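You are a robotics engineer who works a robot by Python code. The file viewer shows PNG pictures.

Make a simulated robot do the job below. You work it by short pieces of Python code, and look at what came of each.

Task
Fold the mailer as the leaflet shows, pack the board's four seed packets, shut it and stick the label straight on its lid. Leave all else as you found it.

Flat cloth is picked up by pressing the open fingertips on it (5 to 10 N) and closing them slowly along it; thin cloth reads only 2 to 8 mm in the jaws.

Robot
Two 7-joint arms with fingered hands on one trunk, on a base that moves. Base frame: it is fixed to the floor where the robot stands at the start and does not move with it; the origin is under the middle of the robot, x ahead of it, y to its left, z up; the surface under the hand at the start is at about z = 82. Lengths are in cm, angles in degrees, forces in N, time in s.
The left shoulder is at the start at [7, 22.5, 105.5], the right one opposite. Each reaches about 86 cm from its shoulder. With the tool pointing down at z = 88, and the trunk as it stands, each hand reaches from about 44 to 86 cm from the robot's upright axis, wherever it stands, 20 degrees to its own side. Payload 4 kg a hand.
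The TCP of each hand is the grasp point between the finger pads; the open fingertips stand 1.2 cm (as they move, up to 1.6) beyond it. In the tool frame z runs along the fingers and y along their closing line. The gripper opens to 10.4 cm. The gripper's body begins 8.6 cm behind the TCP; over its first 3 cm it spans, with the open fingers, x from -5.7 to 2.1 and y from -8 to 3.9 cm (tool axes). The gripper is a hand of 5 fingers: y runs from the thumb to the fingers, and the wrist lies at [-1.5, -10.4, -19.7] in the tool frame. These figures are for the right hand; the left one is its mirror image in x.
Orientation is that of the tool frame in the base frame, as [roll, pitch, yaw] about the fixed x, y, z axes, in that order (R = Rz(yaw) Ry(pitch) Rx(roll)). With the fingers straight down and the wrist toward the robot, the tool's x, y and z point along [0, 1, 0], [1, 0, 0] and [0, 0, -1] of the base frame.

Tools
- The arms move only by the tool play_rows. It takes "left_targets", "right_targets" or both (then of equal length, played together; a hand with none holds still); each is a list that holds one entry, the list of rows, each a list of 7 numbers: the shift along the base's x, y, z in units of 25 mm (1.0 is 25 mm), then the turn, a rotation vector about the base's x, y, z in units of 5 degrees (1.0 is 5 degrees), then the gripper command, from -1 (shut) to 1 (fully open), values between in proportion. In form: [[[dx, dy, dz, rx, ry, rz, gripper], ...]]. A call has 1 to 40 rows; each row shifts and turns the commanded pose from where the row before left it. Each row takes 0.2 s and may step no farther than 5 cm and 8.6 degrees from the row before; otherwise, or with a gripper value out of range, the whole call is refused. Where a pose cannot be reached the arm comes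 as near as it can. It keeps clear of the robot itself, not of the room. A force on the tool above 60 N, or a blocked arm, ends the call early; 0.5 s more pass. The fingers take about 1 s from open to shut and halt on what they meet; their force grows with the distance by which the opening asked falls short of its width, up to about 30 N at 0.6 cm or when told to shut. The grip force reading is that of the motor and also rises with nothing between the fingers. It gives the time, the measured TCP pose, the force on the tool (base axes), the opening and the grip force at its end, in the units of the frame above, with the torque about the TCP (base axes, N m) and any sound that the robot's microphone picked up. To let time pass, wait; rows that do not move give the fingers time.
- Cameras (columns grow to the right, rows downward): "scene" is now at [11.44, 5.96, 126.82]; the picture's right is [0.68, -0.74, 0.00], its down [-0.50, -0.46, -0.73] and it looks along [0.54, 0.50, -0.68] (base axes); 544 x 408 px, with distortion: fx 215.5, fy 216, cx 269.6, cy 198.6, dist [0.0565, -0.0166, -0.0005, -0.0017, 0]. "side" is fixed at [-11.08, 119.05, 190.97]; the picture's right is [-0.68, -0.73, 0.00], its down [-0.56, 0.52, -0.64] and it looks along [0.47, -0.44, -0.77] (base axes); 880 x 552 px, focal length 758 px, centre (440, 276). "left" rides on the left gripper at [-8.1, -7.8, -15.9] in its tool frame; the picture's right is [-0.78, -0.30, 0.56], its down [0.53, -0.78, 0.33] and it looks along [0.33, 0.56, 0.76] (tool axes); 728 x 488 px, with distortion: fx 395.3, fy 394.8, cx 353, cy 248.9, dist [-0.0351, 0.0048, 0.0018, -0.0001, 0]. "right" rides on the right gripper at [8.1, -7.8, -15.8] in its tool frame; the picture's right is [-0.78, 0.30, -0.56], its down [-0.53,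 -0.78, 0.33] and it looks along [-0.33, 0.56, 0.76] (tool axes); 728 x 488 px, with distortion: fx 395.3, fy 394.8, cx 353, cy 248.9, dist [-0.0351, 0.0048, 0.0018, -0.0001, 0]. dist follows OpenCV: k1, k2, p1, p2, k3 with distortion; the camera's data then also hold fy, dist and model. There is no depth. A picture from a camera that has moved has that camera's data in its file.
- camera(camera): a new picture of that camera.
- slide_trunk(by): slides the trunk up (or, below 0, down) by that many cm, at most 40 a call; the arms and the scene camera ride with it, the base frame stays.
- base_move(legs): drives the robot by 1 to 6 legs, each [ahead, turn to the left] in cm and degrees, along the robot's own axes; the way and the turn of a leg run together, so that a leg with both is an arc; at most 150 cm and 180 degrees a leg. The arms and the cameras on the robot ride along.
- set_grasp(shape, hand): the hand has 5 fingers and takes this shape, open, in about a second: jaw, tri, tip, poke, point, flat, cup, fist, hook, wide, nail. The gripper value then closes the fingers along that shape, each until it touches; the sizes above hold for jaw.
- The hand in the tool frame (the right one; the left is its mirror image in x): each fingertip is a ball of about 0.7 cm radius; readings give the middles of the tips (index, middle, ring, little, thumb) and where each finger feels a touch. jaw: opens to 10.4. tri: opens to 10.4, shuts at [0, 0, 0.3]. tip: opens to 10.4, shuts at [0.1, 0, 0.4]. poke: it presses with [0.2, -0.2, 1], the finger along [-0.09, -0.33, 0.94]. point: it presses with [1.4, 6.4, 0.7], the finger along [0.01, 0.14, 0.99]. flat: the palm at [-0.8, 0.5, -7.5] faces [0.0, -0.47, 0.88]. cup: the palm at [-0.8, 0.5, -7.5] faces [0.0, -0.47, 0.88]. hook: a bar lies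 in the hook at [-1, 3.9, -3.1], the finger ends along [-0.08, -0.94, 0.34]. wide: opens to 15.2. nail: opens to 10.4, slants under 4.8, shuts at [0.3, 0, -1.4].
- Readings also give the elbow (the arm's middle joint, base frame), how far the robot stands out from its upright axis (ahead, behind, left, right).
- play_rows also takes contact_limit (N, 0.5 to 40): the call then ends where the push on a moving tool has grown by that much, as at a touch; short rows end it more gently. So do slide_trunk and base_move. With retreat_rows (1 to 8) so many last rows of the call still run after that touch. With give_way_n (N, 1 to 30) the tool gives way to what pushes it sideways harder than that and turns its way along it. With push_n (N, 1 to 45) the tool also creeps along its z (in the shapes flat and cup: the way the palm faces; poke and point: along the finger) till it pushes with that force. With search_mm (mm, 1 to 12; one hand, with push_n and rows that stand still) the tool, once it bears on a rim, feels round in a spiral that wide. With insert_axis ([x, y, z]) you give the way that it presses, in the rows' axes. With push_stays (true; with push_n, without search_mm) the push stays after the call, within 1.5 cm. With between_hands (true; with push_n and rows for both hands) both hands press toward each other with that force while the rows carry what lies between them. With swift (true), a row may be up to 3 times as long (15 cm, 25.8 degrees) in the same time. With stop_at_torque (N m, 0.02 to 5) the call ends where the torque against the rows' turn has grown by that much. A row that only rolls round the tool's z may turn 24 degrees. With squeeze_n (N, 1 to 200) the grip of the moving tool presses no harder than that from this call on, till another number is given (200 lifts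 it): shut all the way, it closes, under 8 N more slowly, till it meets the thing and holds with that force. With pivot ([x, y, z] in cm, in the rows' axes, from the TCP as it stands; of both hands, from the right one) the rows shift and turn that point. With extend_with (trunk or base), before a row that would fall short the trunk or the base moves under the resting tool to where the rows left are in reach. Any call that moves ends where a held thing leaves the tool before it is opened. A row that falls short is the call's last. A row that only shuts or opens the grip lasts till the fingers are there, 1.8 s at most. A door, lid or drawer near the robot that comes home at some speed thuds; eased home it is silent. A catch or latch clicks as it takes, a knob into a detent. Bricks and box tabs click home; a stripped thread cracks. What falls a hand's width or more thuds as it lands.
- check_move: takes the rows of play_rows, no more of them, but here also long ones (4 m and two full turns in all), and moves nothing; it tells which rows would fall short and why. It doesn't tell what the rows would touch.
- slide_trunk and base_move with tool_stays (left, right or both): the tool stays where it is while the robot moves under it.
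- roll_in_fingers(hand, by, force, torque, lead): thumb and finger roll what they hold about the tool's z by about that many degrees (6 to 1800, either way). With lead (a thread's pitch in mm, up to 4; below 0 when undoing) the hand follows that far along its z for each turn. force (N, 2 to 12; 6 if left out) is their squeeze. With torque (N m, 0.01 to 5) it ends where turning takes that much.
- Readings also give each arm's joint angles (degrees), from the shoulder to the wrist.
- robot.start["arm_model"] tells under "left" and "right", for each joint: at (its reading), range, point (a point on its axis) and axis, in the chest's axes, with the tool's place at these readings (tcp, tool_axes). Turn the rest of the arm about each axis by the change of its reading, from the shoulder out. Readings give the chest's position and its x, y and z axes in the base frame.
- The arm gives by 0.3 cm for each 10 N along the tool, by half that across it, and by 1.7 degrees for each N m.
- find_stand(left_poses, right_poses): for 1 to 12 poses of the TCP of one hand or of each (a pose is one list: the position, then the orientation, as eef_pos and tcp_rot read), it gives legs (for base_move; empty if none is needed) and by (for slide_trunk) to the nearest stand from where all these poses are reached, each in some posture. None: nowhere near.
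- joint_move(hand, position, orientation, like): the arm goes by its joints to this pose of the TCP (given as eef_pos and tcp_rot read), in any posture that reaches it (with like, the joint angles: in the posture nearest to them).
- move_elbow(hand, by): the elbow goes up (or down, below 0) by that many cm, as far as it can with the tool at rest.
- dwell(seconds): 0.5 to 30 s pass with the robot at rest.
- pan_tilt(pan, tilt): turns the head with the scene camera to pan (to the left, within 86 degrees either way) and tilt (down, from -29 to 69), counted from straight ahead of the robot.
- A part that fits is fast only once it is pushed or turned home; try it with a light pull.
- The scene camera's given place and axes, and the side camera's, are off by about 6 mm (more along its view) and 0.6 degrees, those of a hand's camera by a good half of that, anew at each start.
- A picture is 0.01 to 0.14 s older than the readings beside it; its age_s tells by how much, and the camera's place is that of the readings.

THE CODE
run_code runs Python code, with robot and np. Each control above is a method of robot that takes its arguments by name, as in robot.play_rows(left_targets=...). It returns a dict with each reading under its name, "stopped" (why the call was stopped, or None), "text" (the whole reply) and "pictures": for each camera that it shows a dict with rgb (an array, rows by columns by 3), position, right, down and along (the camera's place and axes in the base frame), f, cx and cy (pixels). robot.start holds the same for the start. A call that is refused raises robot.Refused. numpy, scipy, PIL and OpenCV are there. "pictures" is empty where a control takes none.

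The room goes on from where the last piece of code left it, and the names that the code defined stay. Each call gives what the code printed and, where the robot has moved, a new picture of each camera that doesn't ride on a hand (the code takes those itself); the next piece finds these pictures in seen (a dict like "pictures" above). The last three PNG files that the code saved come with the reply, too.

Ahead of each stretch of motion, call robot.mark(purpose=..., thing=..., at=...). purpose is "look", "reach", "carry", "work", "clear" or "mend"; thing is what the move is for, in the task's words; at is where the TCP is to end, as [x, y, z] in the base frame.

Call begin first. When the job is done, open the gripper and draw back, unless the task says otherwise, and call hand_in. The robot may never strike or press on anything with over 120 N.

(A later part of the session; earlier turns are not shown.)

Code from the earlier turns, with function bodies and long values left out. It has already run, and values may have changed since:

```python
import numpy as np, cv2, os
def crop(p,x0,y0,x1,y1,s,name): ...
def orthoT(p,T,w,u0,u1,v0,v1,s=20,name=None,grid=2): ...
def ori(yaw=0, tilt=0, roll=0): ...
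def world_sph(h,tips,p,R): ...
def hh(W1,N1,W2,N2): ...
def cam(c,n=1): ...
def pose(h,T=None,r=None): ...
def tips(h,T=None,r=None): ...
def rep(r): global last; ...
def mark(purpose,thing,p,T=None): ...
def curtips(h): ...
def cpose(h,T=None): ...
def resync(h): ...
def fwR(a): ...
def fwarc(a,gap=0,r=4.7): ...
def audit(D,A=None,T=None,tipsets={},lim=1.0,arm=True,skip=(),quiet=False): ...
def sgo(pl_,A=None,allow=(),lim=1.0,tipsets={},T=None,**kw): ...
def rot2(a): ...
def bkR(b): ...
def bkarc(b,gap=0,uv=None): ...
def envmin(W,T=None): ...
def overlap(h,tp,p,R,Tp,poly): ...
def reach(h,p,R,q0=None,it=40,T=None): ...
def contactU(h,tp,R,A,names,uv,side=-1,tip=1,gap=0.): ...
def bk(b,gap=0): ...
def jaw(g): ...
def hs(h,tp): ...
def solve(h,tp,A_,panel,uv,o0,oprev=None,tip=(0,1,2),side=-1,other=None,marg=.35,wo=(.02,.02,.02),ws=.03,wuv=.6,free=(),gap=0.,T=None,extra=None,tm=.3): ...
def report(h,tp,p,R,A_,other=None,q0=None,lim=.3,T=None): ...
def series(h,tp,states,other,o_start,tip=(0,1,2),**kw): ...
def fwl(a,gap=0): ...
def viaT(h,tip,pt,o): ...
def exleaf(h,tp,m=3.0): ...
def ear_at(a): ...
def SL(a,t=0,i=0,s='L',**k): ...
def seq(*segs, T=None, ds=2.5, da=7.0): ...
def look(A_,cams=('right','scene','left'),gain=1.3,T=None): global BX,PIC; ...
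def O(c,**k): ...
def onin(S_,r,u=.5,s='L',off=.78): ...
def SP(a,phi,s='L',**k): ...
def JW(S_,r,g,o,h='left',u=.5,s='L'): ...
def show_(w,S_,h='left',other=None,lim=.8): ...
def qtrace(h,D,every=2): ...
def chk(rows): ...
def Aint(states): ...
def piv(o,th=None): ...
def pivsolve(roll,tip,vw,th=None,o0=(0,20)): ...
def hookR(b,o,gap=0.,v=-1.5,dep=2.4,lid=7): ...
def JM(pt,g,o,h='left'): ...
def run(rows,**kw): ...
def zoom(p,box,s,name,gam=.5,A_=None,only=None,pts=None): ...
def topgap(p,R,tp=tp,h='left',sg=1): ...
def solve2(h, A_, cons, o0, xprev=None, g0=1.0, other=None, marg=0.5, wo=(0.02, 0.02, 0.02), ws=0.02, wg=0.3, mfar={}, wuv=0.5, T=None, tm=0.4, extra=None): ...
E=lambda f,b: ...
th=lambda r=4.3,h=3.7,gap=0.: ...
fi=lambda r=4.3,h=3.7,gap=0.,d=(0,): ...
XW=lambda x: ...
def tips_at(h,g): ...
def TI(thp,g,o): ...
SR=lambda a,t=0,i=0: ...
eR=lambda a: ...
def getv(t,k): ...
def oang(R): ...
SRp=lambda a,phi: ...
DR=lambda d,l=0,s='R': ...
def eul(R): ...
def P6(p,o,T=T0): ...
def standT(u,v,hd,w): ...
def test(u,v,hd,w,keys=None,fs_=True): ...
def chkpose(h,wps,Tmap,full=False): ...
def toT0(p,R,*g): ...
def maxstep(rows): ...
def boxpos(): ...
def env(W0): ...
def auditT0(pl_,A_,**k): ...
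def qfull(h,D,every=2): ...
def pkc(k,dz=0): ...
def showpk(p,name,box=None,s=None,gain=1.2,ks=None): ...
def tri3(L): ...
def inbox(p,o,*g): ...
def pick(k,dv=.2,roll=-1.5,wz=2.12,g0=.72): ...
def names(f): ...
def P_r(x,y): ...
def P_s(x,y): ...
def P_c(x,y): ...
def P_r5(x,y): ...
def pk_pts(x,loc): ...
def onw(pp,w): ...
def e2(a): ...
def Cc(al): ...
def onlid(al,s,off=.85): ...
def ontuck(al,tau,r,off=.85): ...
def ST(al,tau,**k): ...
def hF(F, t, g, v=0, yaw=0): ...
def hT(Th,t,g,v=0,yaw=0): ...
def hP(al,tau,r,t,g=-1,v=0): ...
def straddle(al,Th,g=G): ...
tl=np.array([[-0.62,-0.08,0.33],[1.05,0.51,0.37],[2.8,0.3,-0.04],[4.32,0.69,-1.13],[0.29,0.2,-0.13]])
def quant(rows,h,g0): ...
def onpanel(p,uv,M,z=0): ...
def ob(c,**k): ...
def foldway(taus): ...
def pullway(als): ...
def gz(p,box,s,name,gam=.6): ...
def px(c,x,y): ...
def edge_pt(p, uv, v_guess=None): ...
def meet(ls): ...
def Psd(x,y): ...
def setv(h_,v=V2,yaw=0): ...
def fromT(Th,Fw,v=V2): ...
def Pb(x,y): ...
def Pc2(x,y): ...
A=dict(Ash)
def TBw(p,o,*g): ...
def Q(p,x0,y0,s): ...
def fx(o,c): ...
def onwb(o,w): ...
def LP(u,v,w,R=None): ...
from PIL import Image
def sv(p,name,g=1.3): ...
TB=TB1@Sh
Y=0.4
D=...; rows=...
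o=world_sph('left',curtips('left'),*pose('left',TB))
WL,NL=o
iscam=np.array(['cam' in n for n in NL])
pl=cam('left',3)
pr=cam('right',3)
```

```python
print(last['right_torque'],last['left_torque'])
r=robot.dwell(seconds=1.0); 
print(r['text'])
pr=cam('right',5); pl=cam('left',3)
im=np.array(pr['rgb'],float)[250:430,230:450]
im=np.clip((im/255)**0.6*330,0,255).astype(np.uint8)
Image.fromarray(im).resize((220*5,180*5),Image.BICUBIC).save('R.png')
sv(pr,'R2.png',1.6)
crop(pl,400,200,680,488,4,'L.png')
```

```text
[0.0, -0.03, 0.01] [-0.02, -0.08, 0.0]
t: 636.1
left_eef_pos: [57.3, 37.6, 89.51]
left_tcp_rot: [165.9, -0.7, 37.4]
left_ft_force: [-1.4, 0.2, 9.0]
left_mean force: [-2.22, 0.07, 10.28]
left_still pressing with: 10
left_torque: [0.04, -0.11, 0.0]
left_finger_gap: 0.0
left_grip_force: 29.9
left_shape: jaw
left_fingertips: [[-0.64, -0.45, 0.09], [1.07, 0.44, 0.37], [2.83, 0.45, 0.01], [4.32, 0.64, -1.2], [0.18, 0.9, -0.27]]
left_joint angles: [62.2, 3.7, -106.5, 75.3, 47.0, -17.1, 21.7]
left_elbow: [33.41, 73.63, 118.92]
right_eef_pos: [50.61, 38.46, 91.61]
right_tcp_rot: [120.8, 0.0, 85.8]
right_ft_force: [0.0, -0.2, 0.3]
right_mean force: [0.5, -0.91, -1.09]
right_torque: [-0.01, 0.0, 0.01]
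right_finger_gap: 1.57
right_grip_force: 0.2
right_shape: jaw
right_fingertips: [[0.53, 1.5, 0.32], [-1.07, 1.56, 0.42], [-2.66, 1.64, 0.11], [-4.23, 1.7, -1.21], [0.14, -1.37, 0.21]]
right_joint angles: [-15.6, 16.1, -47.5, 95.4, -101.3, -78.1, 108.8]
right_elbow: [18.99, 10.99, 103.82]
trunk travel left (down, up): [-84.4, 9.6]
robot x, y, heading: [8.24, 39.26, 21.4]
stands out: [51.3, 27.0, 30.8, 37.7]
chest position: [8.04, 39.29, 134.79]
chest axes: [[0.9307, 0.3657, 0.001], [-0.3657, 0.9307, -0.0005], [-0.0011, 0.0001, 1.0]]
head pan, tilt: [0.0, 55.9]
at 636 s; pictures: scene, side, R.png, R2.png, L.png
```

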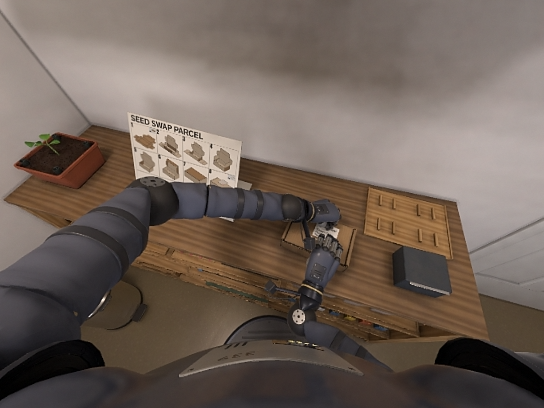

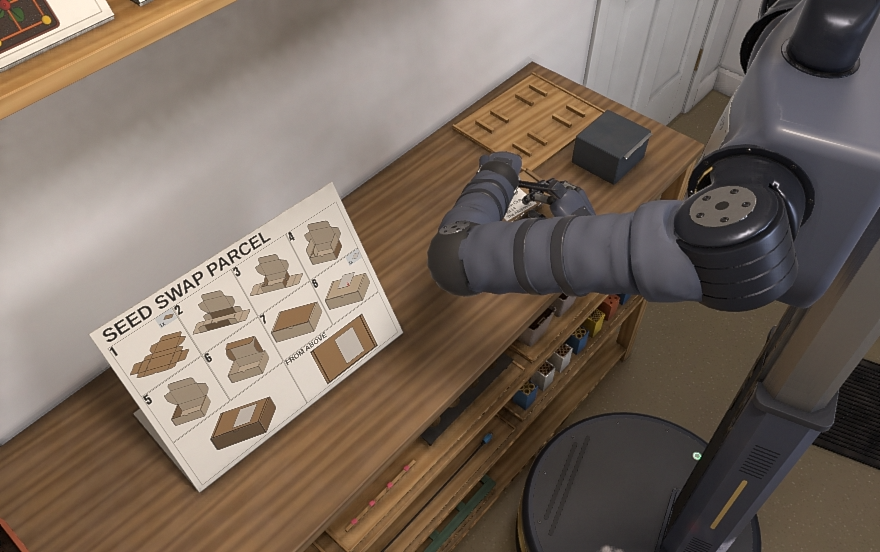

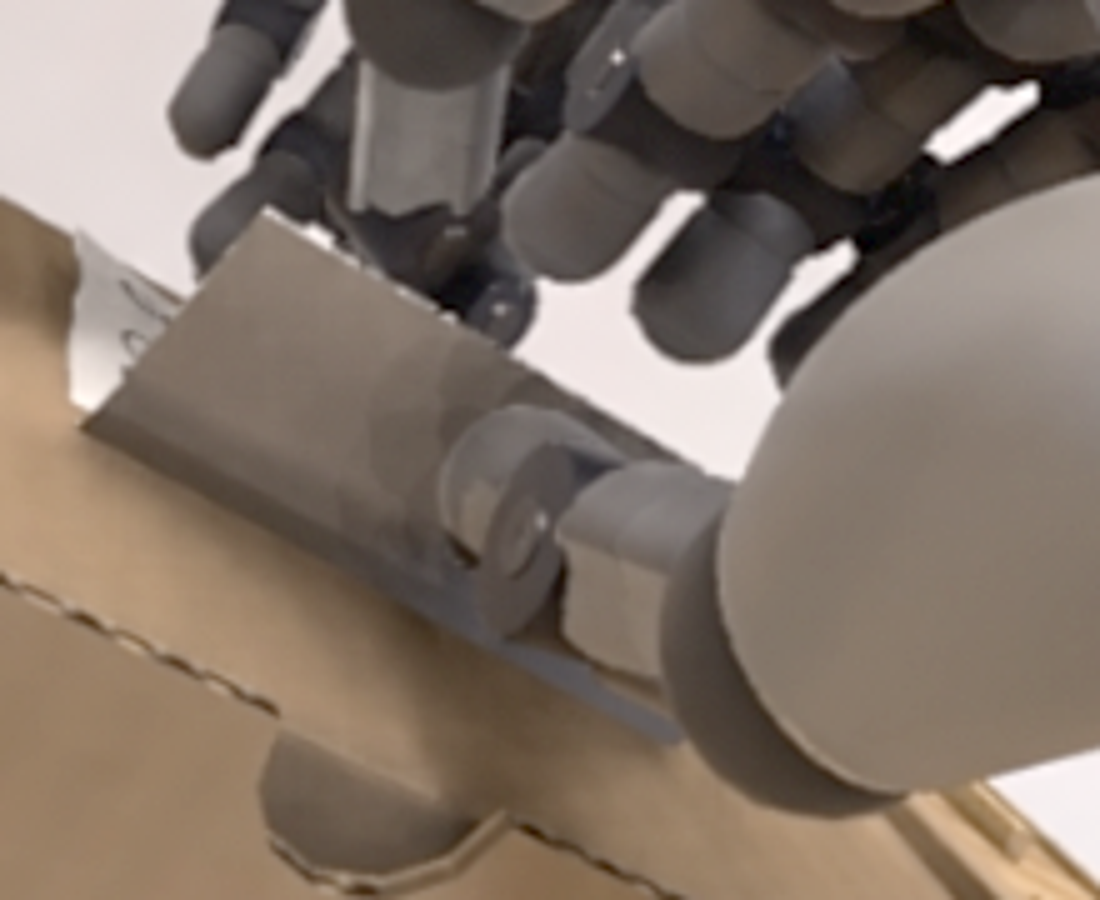

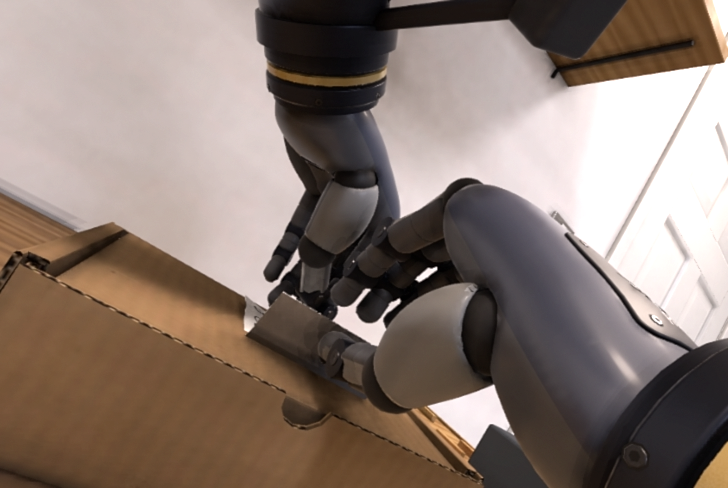

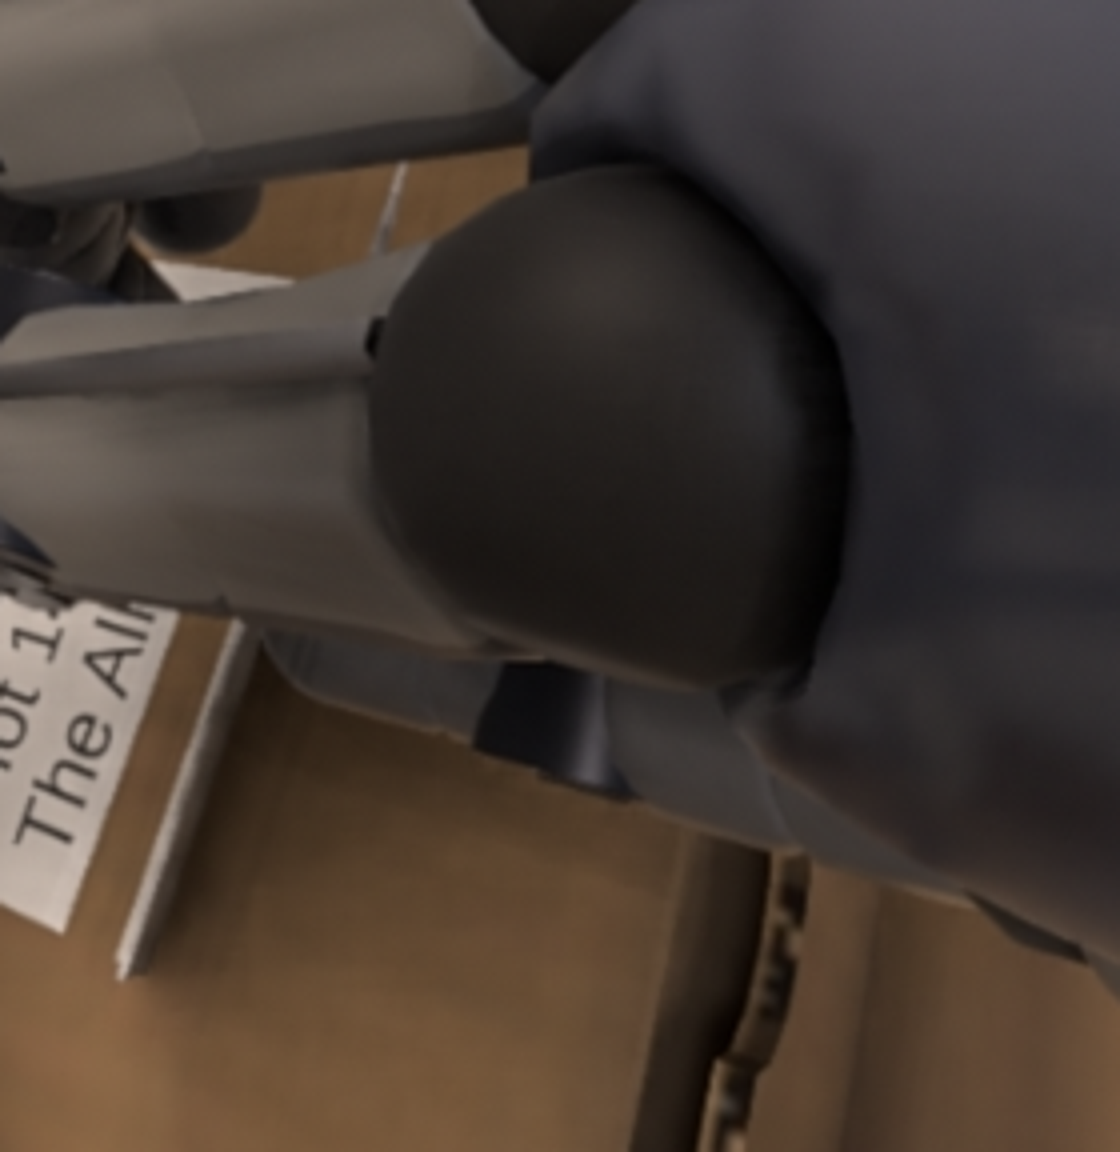

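```python
try:
    rep(r)
except Exception as e: print('rep',e)
print(last['t'], pose('right',TB)[0], cpose('right',TB)[0])
resync('right')
print(cpose('right',TB)[0])
p0=cpose('right',TB)[0]
rows,D=seq(dict(right=[((p0[0]-1.0,-2.05,9.4),ori(Y,60,0),-0.7)],n=3),
           dict(right=[((-8.4,-2.05,9.5),ori(Y,59,0),-0.7)],n=6),T=TB)
res=audit(D,A,T=TB,lim=2.5,tipsets={'right':jaw(-0.7)})
mark('clear','label',(-8.4,-2.05,9.5),TB)
r=run(rows,contact_limit=3)
print(tips('right',TB)); print(tips('left',TB))
pl=cam('left',3); pr=cam('right',3)
orthoT(pl,TB,6.3,-10,9,-13,6,s=40,name='L.png',grid=2)
crop(pr,180,200,420,400,5,'R.png'); sv(pl,'L2.png')
```

```text
t 636.1 stopped: None
  left tcp [ 2.68 -2.25  7.38] F [-1.4  0.1  9. ] gap 0.0 gripF 29.9 q [62, 4, -106, 75, 47, -17, 22]
  right tcp [-4.06 -1.94  9.48] F [ 0.  -0.2  0.3] gap 1.57 gripF 0.2 q [-16, 16, -48, 95, -101, -78, 109]
  >> left_mean force: [-2.22, 0.07, 10.28] | left_still pressing with: 10 | right_mean force: [0.5, -0.91, -1.09]
636.1 [-4.05545063 -1.94236146  9.48      ] [-4.03635411 -2.02250213  9.39518594]
[-4.02970419 -2.03062365  9.38639335]
rows 9 {'right front': (0.5, 'thumb', 1), 'right lid': (0.78, 'thumb', 0), 'right tuck': (0.78, 'thumb', 0), 'hands': (1.1, "('thumb', 'index')", 0)}
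t 638.6 stopped: None
  left tcp [ 2.69 -2.25  7.38] F [-1.5 -0.2  9.8] gap 0.0 gripF 29.9 q [62, 4, -106, 75, 47, -17, 22]
  right tcp [-8.42 -2.02  9.55] F [-0.2 -0.3 -0.4] gap 1.62 gripF 0.0 q [-20, 15, -50, 97, -105, -82, 109]
  >> left_still pressing with: 10 | right joints allow a turn about the tool's z of: [70.0, -280.0]
[[-7.37367089 -1.49005397 10.6682019 ]
 [-7.24908477 -3.08942766 10.65913999]
 [-7.46447599 -4.68169979 10.88021929]
 [-8.55333656 -6.26098128 11.60902148]
 [-9.08442005 -1.95503296  8.07929637]]
[[ 1.94143056 -2.37187317  7.17528058]
 [ 3.83516086 -1.9166374   7.14142893]
 [ 5.08577273 -0.68209623  7.51449469]
 [ 6.10636796  0.38850142  8.75243898]
 [ 3.36257745 -2.73449613  7.86328211]]
at 639 s; pictures: scene, side, L.png, R.png, L2.png
```

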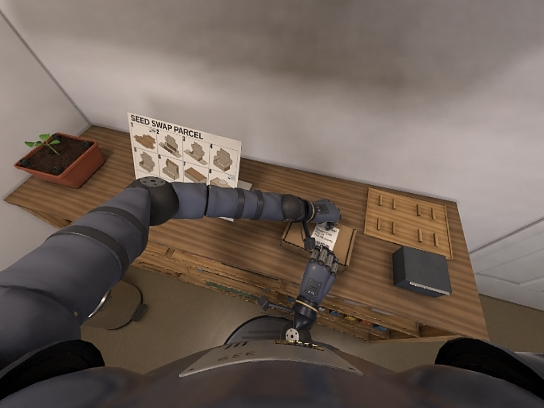

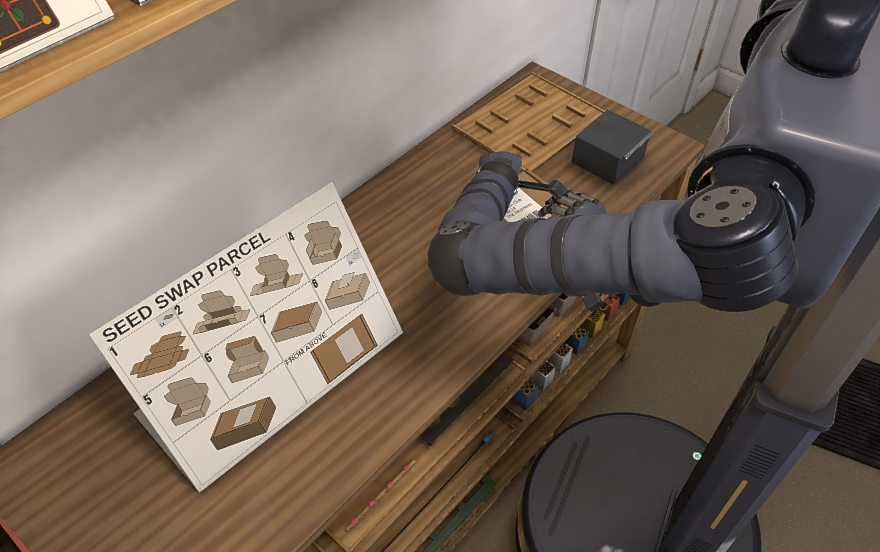

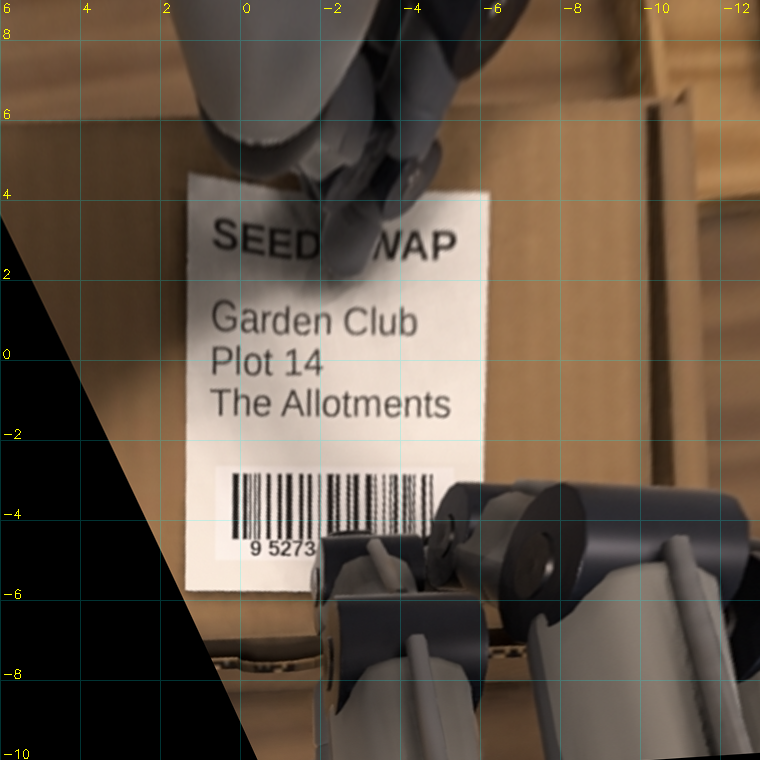

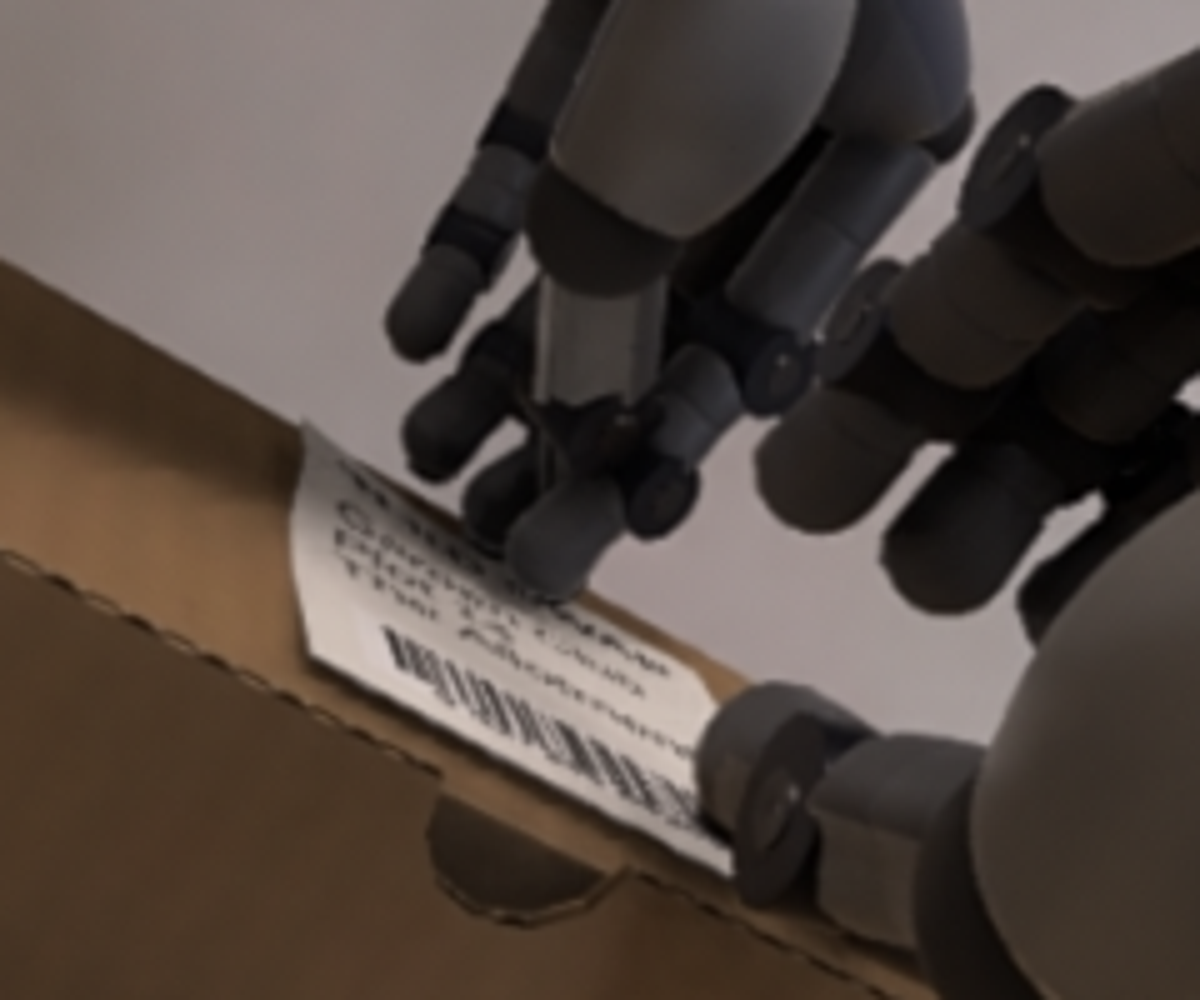

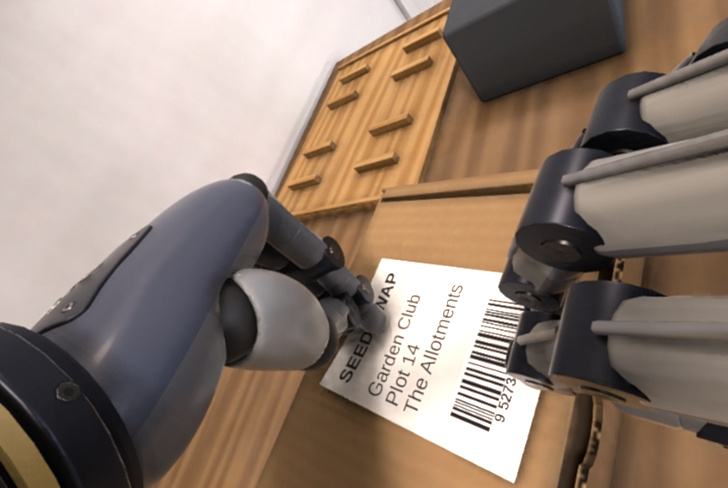

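```python
from scipy.spatial.transform import Rotation as Rot_
def lidT(w0=6.15,ang=1.5):
    M=np.eye(4); M[:3,:3]=Rot_.from_euler('y',-ang,degrees=True).as_matrix(); M[2,3]=w0
    return TB@M
TLd=lidT()
pl=cam('left',8)
im=orthoT(pl,TLd,0,-9,8,-12,5,s=60,name='L.png',grid=100)
im=np.array(Image.open('L.png').convert('RGB'),float); print(im.shape)
g=im.mean(2)
s=60;u1=8;v1=5
from scipy.ndimage import gaussian_filter
gs=gaussian_filter(g,1.5)
def edge_v(us,v0,dv,sign):
    P=[]
    for u in us:
        r_=int(round((u1-u)*s)); c0=int((v1-(v0+dv))*s); c1=int((v1-(v0-dv))*s)
        prof=gs[r_-4:r_+5,c0:c1].mean(0); d=np.gradient(prof)*sign; k=int(np.argmax(d)); k=min(max(k,1),len(d)-2)
        kk=k+0.5*(d[k-1]-d[k+1])/(d[k-1]-2*d[k]+d[k+1]+1e-9)
        P.append((u,v1-(c0+kk)/s))
    P=np.array(P); a=np.polyfit(P[:,0],P[:,1],1); return round(np.degrees(np.arctan(a[0])),2), round(a[1],2), round(np.std(P[:,1]-np.polyval(a,P[:,0])),3)
def edge_u(vs,u0,du,sign):
    P=[]
    for v in vs:
        c_=int(round((v1-v)*s)); r0=int((u1-(u0+du))*s); r1=int((u1-(u0-du))*s)
        prof=gs[r0:r1,c_-4:c_+5].mean(1); d=np.gradient(prof)*sign; k=int(np.argmax(d)); k=min(max(k,1),len(d)-2)
        kk=k+0.5*(d[k-1]-d[k+1])/(d[k-1]-2*d[k]+d[k+1]+1e-9)
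        P.append((v,u1-(r0+kk)/s))
    P=np.array(P); a=np.polyfit(P[:,0],P[:,1],1); return round(-np.degrees(np.arctan(a[0])),2), round(a[1],2), round(np.std(P[:,1]-np.polyval(a,P[:,0])),3)
print('label left',edge_v(np.arange(-5.3,1.2,0.4),1.35,0.5,1))
print('label right',edge_v(np.arange(-2.6,3.8,0.4),-6.2,0.5,-1))
print('lid right',edge_v(np.arange(-2.6,6,0.4),-10.2,0.5,-1))
print('label near',edge_u(np.arange(-1.6,1.2,0.2),-5.7,0.5,-1))
print('label far R',edge_u(np.arange(-6,-4.9,0.2),4.2,0.5,1))
print('lid front',edge_u(list(np.arange(-1.6,0.5,0.3))+[-6.4,-6.6,-6.8],-6.8,0.35,-1))
```

```text
(1020, 1020, 3)
label left (np.float64(-0.39), np.float64(1.35), np.float64(0.003))
label right (np.float64(-0.57), np.float64(-6.21), np.float64(0.005))
lid right (np.float64(1.95), np.float64(-10.35), np.float64(0.006))
label near (np.float64(-0.41), np.float64(-5.66), np.float64(0.002))
label far R (np.float64(-0.06), np.float64(4.25), np.float64(0.005))
lid front (np.float64(2.31), np.float64(-6.87), np.float64(0.001))
at 639 s; pictures: L.png
```

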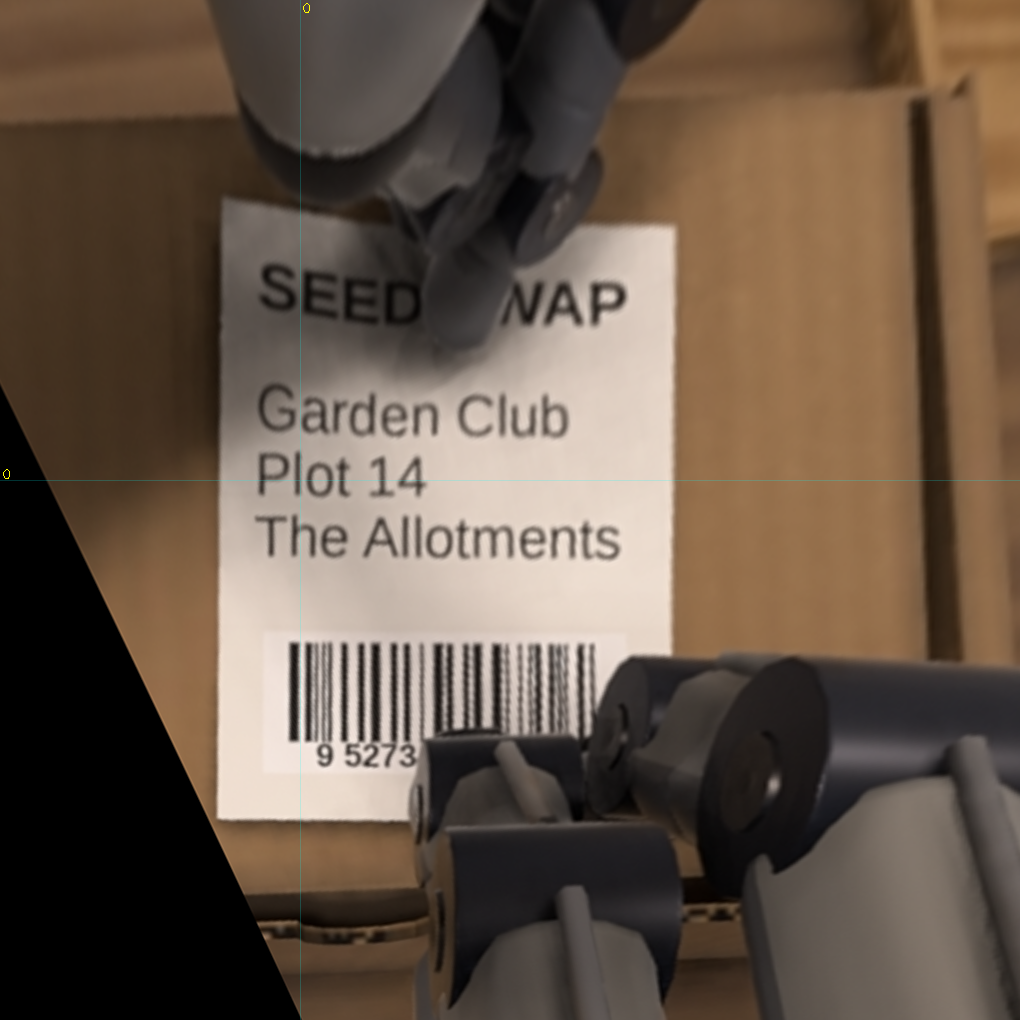

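```python
M=np.eye(4); M[:3,:3]=Rot_.from_euler('z',2.1,degrees=True).as_matrix(); M[:3,3]=[-0.38,-0.33,0]
TBo=TB.copy(); TB=TBo@M
Mi=np.linalg.inv(M)
LC={k:(Mi@np.array([u,v,0,1]))[:2] for k,(u,v) in dict(FL=(4.3,1.57),FR=(4.25,-5.99),NR=(-5.72,-5.9),NL=(-5.66,1.64)).items()}
print({k:np.round(v,2) for k,v in LC.items()})
trm=np.array(tl)*np.array([-1,1,1]); print(np.round(trm,2))
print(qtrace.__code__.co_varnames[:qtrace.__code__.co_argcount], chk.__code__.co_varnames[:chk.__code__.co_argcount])
tlc=curtips('left')
def RP(u,v,w,R,tp=None):
    tp=trm if tp is None else tp
    return (np.array([u,v,w])-R@tp[0],R)
loop=[(1.2,1.0),(4.0,1.0),(3.8,-1.5),(3.5,-3.8),(-1,-3.6),(-5.0,-3.4),(-4.8,-1),(-4.6,1.4),(-1.5,1.2)]
out=[]
for ly in (-48,-60,-75):
  for lt in (15,25):
    for (lu,lv) in [(4,8),(1,8),(-2,8),(-5,8)]:
        pL,RL=LP(lu,lv,7.1,ori(ly,lt,0)); WL,NL=world_sph('left',tlc,pL,RL)
        for ry in (0,15,30):
            for rt in (15,25):
                m=min(hh(WL,NL,*world_sph('right',trm,*RP(u,v,7.1,ori(ry,rt,0)))) for u,v in loop)
                out.append((m,ly,lt,lu,lv,ry,rt))
out.sort(key=lambda x:-x[0][0])
for o in out[:25]: print(o)
print('...')
for o in [o for o in out if o[1]==-48][:10]: print(o)
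```

```text
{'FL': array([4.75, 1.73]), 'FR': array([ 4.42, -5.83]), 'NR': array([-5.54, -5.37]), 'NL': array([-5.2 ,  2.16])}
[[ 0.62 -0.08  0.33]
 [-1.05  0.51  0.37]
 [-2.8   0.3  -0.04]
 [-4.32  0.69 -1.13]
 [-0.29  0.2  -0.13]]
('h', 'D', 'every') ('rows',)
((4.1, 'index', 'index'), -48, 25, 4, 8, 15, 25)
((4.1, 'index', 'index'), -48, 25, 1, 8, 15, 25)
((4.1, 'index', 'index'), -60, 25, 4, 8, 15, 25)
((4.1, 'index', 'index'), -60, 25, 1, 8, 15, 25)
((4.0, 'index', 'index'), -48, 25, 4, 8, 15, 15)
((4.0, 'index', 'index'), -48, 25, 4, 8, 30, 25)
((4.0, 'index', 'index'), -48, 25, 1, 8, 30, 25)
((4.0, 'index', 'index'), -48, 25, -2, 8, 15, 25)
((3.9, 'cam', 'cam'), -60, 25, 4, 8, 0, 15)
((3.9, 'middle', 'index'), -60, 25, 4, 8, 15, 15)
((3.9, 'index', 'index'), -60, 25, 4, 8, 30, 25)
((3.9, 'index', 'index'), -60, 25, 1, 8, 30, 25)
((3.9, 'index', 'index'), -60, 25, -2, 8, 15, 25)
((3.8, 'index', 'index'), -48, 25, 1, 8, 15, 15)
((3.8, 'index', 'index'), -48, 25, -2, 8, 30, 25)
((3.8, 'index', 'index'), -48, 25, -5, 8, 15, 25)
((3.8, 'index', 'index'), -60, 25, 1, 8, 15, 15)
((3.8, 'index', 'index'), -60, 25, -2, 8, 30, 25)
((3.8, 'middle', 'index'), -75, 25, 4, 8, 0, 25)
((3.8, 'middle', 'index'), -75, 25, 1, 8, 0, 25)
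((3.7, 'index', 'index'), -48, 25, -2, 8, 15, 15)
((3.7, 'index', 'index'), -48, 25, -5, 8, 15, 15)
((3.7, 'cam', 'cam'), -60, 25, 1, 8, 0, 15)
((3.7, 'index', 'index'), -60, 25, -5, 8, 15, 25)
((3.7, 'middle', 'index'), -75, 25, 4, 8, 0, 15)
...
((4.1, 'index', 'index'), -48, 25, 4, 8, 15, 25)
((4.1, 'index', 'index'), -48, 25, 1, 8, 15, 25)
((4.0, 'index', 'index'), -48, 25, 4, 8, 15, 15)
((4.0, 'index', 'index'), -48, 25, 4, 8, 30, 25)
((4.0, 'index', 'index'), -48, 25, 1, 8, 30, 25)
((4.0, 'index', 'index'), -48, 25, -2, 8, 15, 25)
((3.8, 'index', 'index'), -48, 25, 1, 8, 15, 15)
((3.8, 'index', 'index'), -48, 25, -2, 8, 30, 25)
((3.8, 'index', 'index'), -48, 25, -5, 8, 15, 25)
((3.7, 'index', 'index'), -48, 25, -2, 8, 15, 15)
at 639 s; pictures: none, as the robot has not moved
```

```python
Ml=np.eye(4); Ml[:3,:3]=Rot_.from_euler('z',-2.5,degrees=True).as_matrix(); Ml[:2,3]=np.mean(list(LC.values()),0)
def lab(a,b): return (Ml@np.array([a,b,0,1]))[:2]
print(cpose('left',TB)[0],oang(cpose('left',TB)[1]),cpose('right',TB)[0],oang(cpose('right',TB)[1]))
loopL=[(1.7,1.0),(4.2,3.1),(3.6,-1.6),(-4.9,-1.6),(-4.4,3.1),(2.0,3.1)]
for ly,lu,lv in [(-50,1.5,7.2),(-55,1.5,7.2),(-55,3,7.2),(-60,2,7.2)]:
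    pL,RL=LP(lu,lv,7.1,ori(ly,15,0)); WL,NL=world_sph('left',tlc,pL,RL)
    print(ly,lu,[ (ry,min(hh(WL,NL,*world_sph('right',trm,*RP(*lab(a,b),7.1,ori(ry,17,0)))) for a,b in loopL+[(0,3.1),(-2,3.1)])) for ry in (0,5,10)])
RH=ori(-55,15,0); RR=ori(8,17,0)
il=tips('left',TB)[0]
rows,D=seq(dict(left=[LP(il[0],il[1]+0.6,8.5,ori(-50,15,0))],right=[((-8.0,-1.5,9.9),ori(0,57,0),-0.8)],n=2),
           dict(left=[LP(1.8,5.5,8.8,RH)],right=[((-6.0,-1.8,10.5),ori(3,45,0),-1.0)],n=4),
           dict(left=[LP(1.8,7.2,7.7,RH)],right=[(*RP(*lab(1.7,1.0),8.6,RR),-1.0)],n=5),T=TB)
res=audit(D,A,T=TB,lim=2.5)
qtrace('left',D,2); qtrace('right',D,2); chk(rows)
print(np.round(np.array(rows['right_targets']),2))
```

```text
[ 3.12830621 -1.82487869  6.96559697] [-50.  15.   0.] [-8.0776409  -1.42496229  9.5       ] [-2. 59.  0.]
-50 1.5 [(0, (-1.9, 'cam', 'cam')), (5, (-0.7, 'cam', 'cam')), (10, (0.5, 'cam', 'cam'))]
-55 1.5 [(0, (-0.6, 'cam', 'cam')), (5, (0.5, 'cam', 'cam')), (10, (1.7, 'cam', 'cam'))]
-55 3 [(0, (-0.6, 'cam', 'cam')), (5, (0.7, 'cam', 'cam')), (10, (1.8, 'cam', 'cam'))]
-60 2 [(0, (0.5, 'cam', 'cam')), (5, (1.7, 'cam', 'cam')), (10, (2.2, 'palm', 'palm'))]
rows 11 {'left back': (0.7, 'ring', 0), 'left lid': (-0.23, 'middle', 0), 'right front': (1.55, 'thumb', 0), 'right lid': (1.38, 'thumb', 11), 'right tuck': (2.27, 'thumb', 7), 'hands': (2.7, "('cam', 'palm')", 0), 'left dustL': (1.39, 'ring', 11), 'left topL': (1.47, 'ring', 11), 'left innerL': (1.47, 'ring', 11), 'left earBL': (2.0, 'ring', 11), 'left sideL': (1.91, 'ring', 11)}
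[[[ 0.01 -0.02  0.08  0.01  0.2   0.17 -0.75]
  [ 0.01 -0.02  0.08  0.01  0.2   0.17 -0.8 ]
  [ 0.2  -0.04  0.06  0.01  0.6   0.15 -0.85]
  [ 0.2  -0.04  0.06  0.01  0.6   0.15 -0.9 ]
  [ 0.2  -0.04  0.06  0.01  0.6   0.15 -0.95]
  [ 0.2  -0.04  0.06  0.01  0.6   0.15 -1.  ]
  [ 0.59 -0.   -0.12 -0.06  1.12  0.2  -1.  ]
  [ 0.59 -0.   -0.12 -0.06  1.12  0.2  -1.  ]
  [ 0.59 -0.   -0.12 -0.06  1.12  0.2  -1.  ]
  [ 0.59 -0.   -0.12 -0.06  1.12  0.2  -1.  ]
  [ 0.59 -0.   -0.12 -0.06  1.12  0.2  -1.  ]]]
at 639 s; pictures: scene, side
```

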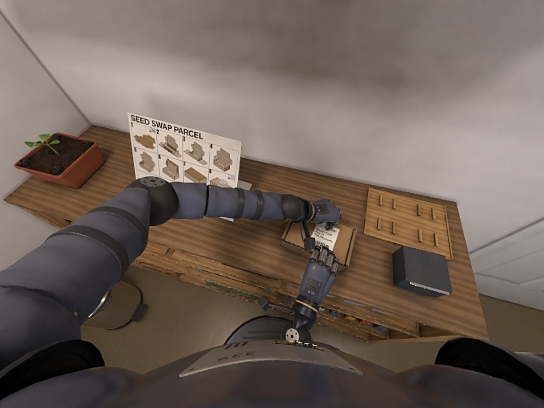

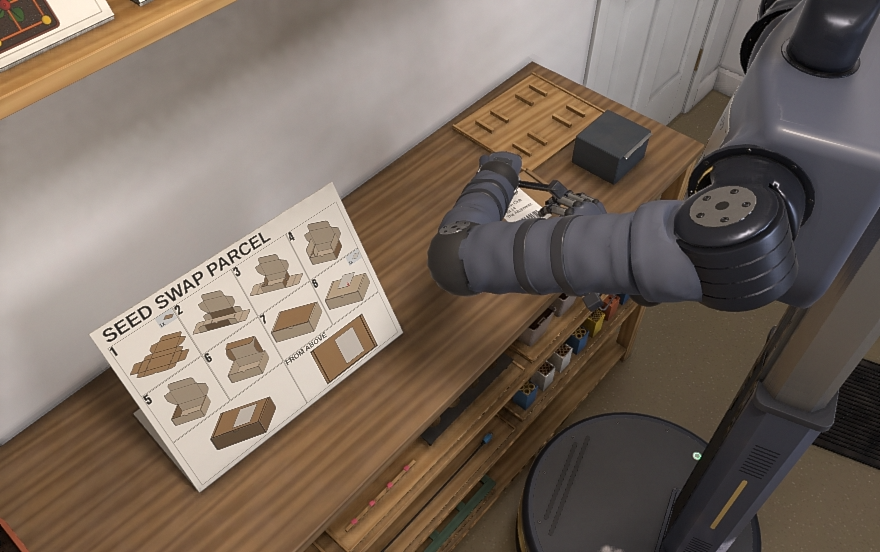

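```python
RH=ori(-58,17,0); RR=ori(12,17,0)
pL,RL=LP(1.5,7.6,7.1,RH); WL,NL=world_sph('left',tlc,pL,RL)
print([hh(WL,NL,*world_sph('right',trm,*RP(*lab(a,b),7.1,RR))) for a,b in loopL+[(0,3.1),(-2,3.1)]])
rows,D=seq(dict(left=[LP(il[0],il[1]+0.6,8.5,ori(-51,15,0))],right=[((-8.0,-1.5,9.9),ori(0,57,0),-0.9)],n=2),
           dict(left=[LP(1.6,5.8,8.8,RH)],right=[((-6.0,-1.8,10.5),ori(4,45,0),-1.0)],n=4),
           dict(left=[LP(1.5,7.6,7.7,RH)],right=[(*RP(*lab(1.7,1.0),8.4,RR),-1.0)],n=5),T=TB)
rows['right_targets'][0]=[list(r_[:6])+[g] for r_,g in zip(rows['right_targets'][0],[-0.8,-0.9]+[-1.0]*9)]
res=audit(D,A,T=TB,lim=2.5)
print(qtrace('left',D,2)); print(qtrace('right',D,2)); print(chk(rows))
print(np.round(tlc@RH.T,2)); print(np.round(trm@RR.T,2))
```

```text
[(4.9, 'index', 'index'), (3.1, 'middle', 'index'), (7.7, 'middle', 'index'), (9.0, 'index', 'index'), (5.0, 'index', 'index'), (2.9, 'index', 'index'), (2.8, 'index', 'index'), (3.5, 'index', 'index')]
rows 11 {'left back': (0.7, 'ring', 0), 'left lid': (-0.23, 'middle', 0), 'right front': (1.55, 'thumb', 0), 'right lid': (1.18, 'thumb', 11), 'right tuck': (2.24, 'thumb', 7), 'hands': (2.7, "('cam', 'palm')", 0), 'left dustL': (1.31, 'ring', 11), 'left topL': (1.35, 'ring', 11), 'left innerL': (1.35, 'ring', 11), 'left earBL': (1.87, 'ring', 11), 'left sideL': (1.74, 'ring', 11)}
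[[62, -106, 49, -15, 19], [63, -105, 52, -17, 16], [72, -117, 73, -5, 4], [85, -138, 69, 14, 21], [83, -136, 61, 13, 26], [82, -135, 54, 12, 31]]
[[-19, -51, -104, -82, 108], [-19, -52, -101, -81, 106], [-19, -50, -94, -76, 101], [-20, -48, -84, -71, 95], [-17, -42, -64, -66, 82], [-11, -37, -40, -65, 68]]
every row is in reach
[[ 0.33  0.68 -0.22]
 [-0.63 -1.02 -0.23]
 [-2.17 -1.87  0.12]
 [-3.53 -2.51  1.33]
 [ 0.26 -0.76  0.52]]
[[-0.11  0.61 -0.34]
 [ 0.8  -0.9  -0.2 ]
 [ 0.85 -2.68  0.13]
 [ 1.22 -4.16  1.28]
 [ 0.21 -0.25  0.18]]
at 639 s; pictures: scene, side
```

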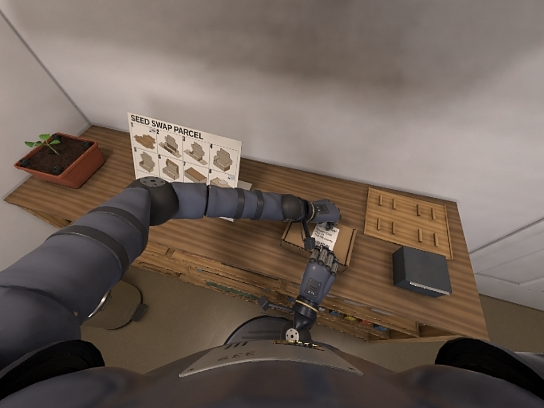

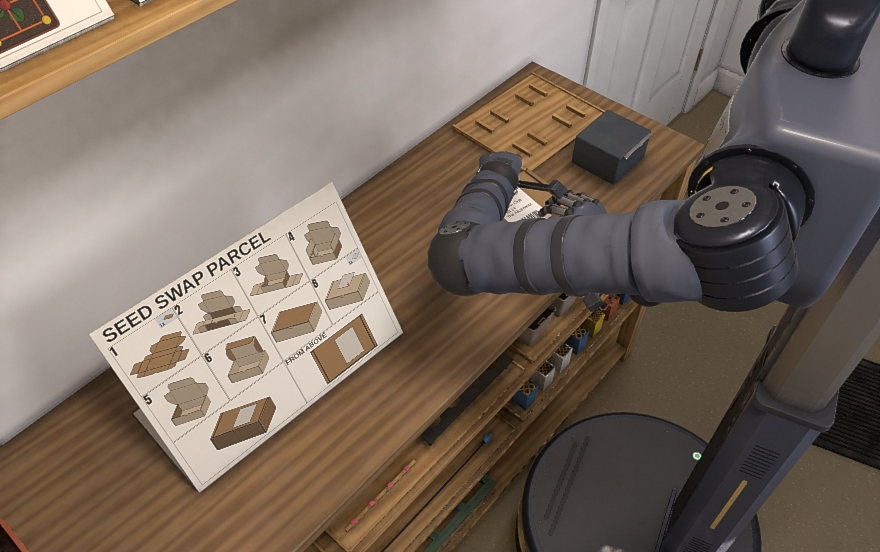

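```python
for ly,lt,lr,lu in [(-50,5,0,1.5),(-50,0,0,1.5),(-55,0,0,1.5),(-45,5,0,1.5),(-50,5,0,-2),(-50,5,0,4),(-60,0,0,1.5),(-50,-5,0,1.5)]:
    RH=ori(ly,lt,lr)
    rows,D=seq(dict(left=[LP(il[0],il[1]+0.6,8.5,ori(-50,13,0))],n=2),
           dict(left=[LP(lu,5.8,8.8,RH)],n=4),dict(left=[LP(lu,7.6,7.7,RH)],n=5),T=TB)
    pL,RL=LP(lu,7.6,7.1,RH); WL,NL=world_sph('left',tlc,pL,RL)
    cl=[(ry,min(hh(WL,NL,*world_sph('right',trm,*RP(*lab(a,b),7.1,ori(ry,17,0)))) for a,b in loopL+[(0,3.1),(-2,3.1)])) for ry in (12,20,28)]
    print(ly,lt,lr,lu,qtrace('left',D,3),cl)
```

```text
-50 5 0 1.5 [[62, -106, 49, -15, 19], [64, -104, 56, -22, 13], [66, -102, 66, -29, 2], [61, -96, 66, -31, -4]] [(12, (0.1, 'cam', 'cam')), (20, (1.6, 'palm', 'palm')), (28, (1.6, 'palm', 'palm'))]
-50 0 0 1.5 [[62, -106, 49, -15, 19], [65, -104, 57, -23, 13], [67, -102, 68, -34, 2], [62, -96, 67, -37, -3]] [(12, (-0.2, 'cam', 'cam')), (20, (1.2, 'palm', 'palm')), (28, (1.2, 'palm', 'index'))]
-55 0 0 1.5 [[62, -106, 49, -15, 19], [66, -106, 60, -22, 11], [69, -104, 77, -33, -9], [64, -97, 75, -37, -13]] [(12, (0.5, 'cam', 'cam')), (20, (1.0, 'palm', 'palm')), (28, (1.0, 'palm', 'index'))]
-45 5 0 1.5 [[62, -106, 49, -15, 19], [63, -102, 53, -24, 15], [62, -98, 56, -32, 12], [59, -94, 56, -34, 6]] [(12, (-0.8, 'cam', 'cam')), (20, (0.9, 'cam', 'cam')), (28, (1.7, 'palm', 'palm'))]
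-50 5 0 -2 [[62, -106, 49, -15, 19], [63, -103, 53, -24, 15], [63, -100, 56, -32, 10], [59, -96, 57, -33, 4]] [(12, (-0.1, 'cam', 'cam')), (20, (1.5, 'palm', 'palm')), (28, (1.5, 'index', 'index'))]
-50 5 0 4 [[62, -106, 49, -15, 19], [65, -105, 58, -21, 12], [67, -102, 75, -28, -6], [62, -96, 73, -31, -11]] [(12, (0.5, 'cam', 'cam')), (20, (1.8, 'palm', 'palm')), (28, (1.7, 'palm', 'palm'))]
-60 0 0 1.5 [[62, -106, 49, -15, 19], [67, -108, 63, -20, 8], [69, -105, 86, -33, -20], [64, -97, 82, -38, -24]] [(12, (1.0, 'palm', 'palm')), (20, (0.9, 'palm', 'palm')), (28, (0.9, 'palm', 'palm'))]
-50 -5 0 1.5 [[62, -106, 49, -15, 19], [65, -105, 58, -25, 13], [68, -102, 70, -40, 2], [64, -96, 68, -43, -3]] [(12, (-0.1, 'cam', 'cam')), (20, (0.8, 'palm', 'index')), (28, (0.7, 'palm', 'index'))]
at 639 s; pictures: none, as the robot has not moved
```

```python
RWs={ (ry,rt):[world_sph('right',trm,*RP(*lab(a,b),7.1,ori(ry,rt,0))) for a,b in [(4.2,3.1),(2,3.1),(0,3.1),(-2,3.1),(-4.4,3.1)]] for ry in (15,22,30) for rt in (17,)}
out=[]
for ly in (-40,-48):
  for lt in (8,13):
    for lr in (-8,0,8):
      for lu in (-3,1.5):
        RH=ori(ly,lt,lr)
        rows,D=seq(dict(left=[LP(il[0],il[1]+0.6,8.5,ori(-50,14,0))],n=1),dict(left=[LP(lu,5.8,8.8,RH)],n=3),dict(left=[LP(lu,7.9,7.7,RH)],n=2),T=TB)
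        q=np.array(qtrace('left',D,1))
        pL,RL=LP(lu,7.9,7.1,RH); WL,NL=world_sph('left',tlc,pL,RL)
        cl=[(k[0],min(hh(WL,NL,*w_) for w_ in ws)[0]) for k,ws in RWs.items()]
        print(ly,lt,lr,lu,'q6',q[1:,3].max(),q[-1].tolist(),cl,np.round((tlc@RH.T)[:3,2],2))
```

```text
-40 8 -8 -3 q6 -19 [56, -95, 54, -28, 17] [(15, 1.1), (22, 2.8), (30, 2.8)] [-0.24 -0.15  0.45]
-40 8 -8 1.5 q6 -19 [61, -98, 67, -25, 7] [(15, 1.3), (22, 3.0), (30, 3.0)] [-0.24 -0.15  0.45]
-40 8 0 -3 q6 -19 [52, -91, 37, -35, 22] [(15, -0.9), (22, 0.8), (30, 2.1)] [-0.15 -0.31  0.05]
-40 8 0 1.5 q6 -19 [57, -94, 46, -31, 17] [(15, -0.6), (22, 1.0), (30, 2.3)] [-0.15 -0.31  0.05]
-40 8 8 -3 q6 -19 [49, -89, 24, -41, 25] [(15, -2.8), (22, -1.2), (30, 0.9)] [-0.06 -0.45 -0.34]
-40 8 8 1.5 q6 -19 [53, -91, 31, -37, 21] [(15, -2.8), (22, -1.0), (30, 1.1)] [-0.06 -0.45 -0.34]
-40 13 -8 -3 q6 -19 [54, -94, 49, -23, 18] [(15, 1.4), (22, 3.2), (30, 3.1)] [-0.28 -0.11  0.48]
-40 13 -8 1.5 q6 -18 [60, -99, 63, -18, 10] [(15, 1.6), (22, 3.4), (30, 3.2)] [-0.28 -0.11  0.48]
-40 13 0 -3 q6 -19 [49, -90, 33, -30, 23] [(15, -0.5), (22, 1.3), (30, 2.5)] [-0.19 -0.26  0.09]
-40 13 0 1.5 q6 -19 [54, -92, 42, -26, 18] [(15, -0.3), (22, 1.5), (30, 2.7)] [-0.19 -0.26  0.09]
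-40 13 8 -3 q6 -19 [45, -87, 20, -36, 25] [(15, -2.1), (22, -0.2), (30, 1.8)] [-0.1  -0.41 -0.3 ]
-40 13 8 1.5 q6 -19 [50, -89, 27, -32, 22] [(15, -1.9), (22, -0.0), (30, 1.9)] [-0.1  -0.41 -0.3 ]
-48 8 -8 -3 q6 -19 [64, -104, 74, -22, -2] [(15, 2.6), (22, 2.7), (30, 2.5)] [-0.24 -0.15  0.45]
-48 8 -8 1.5 q6 -16 [64, -101, 90, -24, -17] [(15, 2.8), (22, 2.9), (30, 2.7)] [-0.24 -0.15  0.45]
-48 8 0 -3 q6 -19 [59, -99, 51, -28, 11] [(15, 0.8), (22, 2.0), (30, 2.0)] [-0.15 -0.31  0.05]
-48 8 0 1.5 q6 -19 [64, -102, 65, -24, 2] [(15, 1.1), (22, 2.2), (30, 2.2)] [-0.15 -0.31  0.05]
-48 8 8 -3 q6 -19 [54, -95, 35, -34, 16] [(15, -0.9), (22, 0.8), (30, 1.4)] [-0.06 -0.45 -0.34]
-48 8 8 1.5 q6 -19 [59, -97, 44, -30, 11] [(15, -0.8), (22, 1.0), (30, 1.5)] [-0.06 -0.45 -0.34]
-48 13 -8 -3 q6 -13 [65, -109, 75, -13, -1] [(15, 3.1), (22, 3.0), (30, 2.9)] [-0.28 -0.11  0.48]
-48 13 -8 1.5 q6 -12 [62, -101, 95, -19, -24] [(15, 3.3), (22, 3.2), (30, 3.0)] [-0.28 -0.11  0.48]
-48 13 0 -3 q6 -19 [58, -99, 48, -22, 12] [(15, 1.5), (22, 2.6), (30, 2.4)] [-0.19 -0.26  0.09]
-48 13 0 1.5 q6 -16 [64, -104, 64, -16, 3] [(15, 1.7), (22, 2.7), (30, 2.6)] [-0.19 -0.26  0.09]
-48 13 8 -3 q6 -19 [52, -94, 32, -28, 16] [(15, 0.1), (22, 1.8), (30, 1.8)] [-0.1  -0.41 -0.3 ]
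-48 13 8 1.5 q6 -19 [57, -96, 41, -23, 12] [(15, 0.3), (22, 2.0), (30, 2.0)] [-0.1  -0.41 -0.3 ]
at 639 s; pictures: none, as the robot has not moved
```

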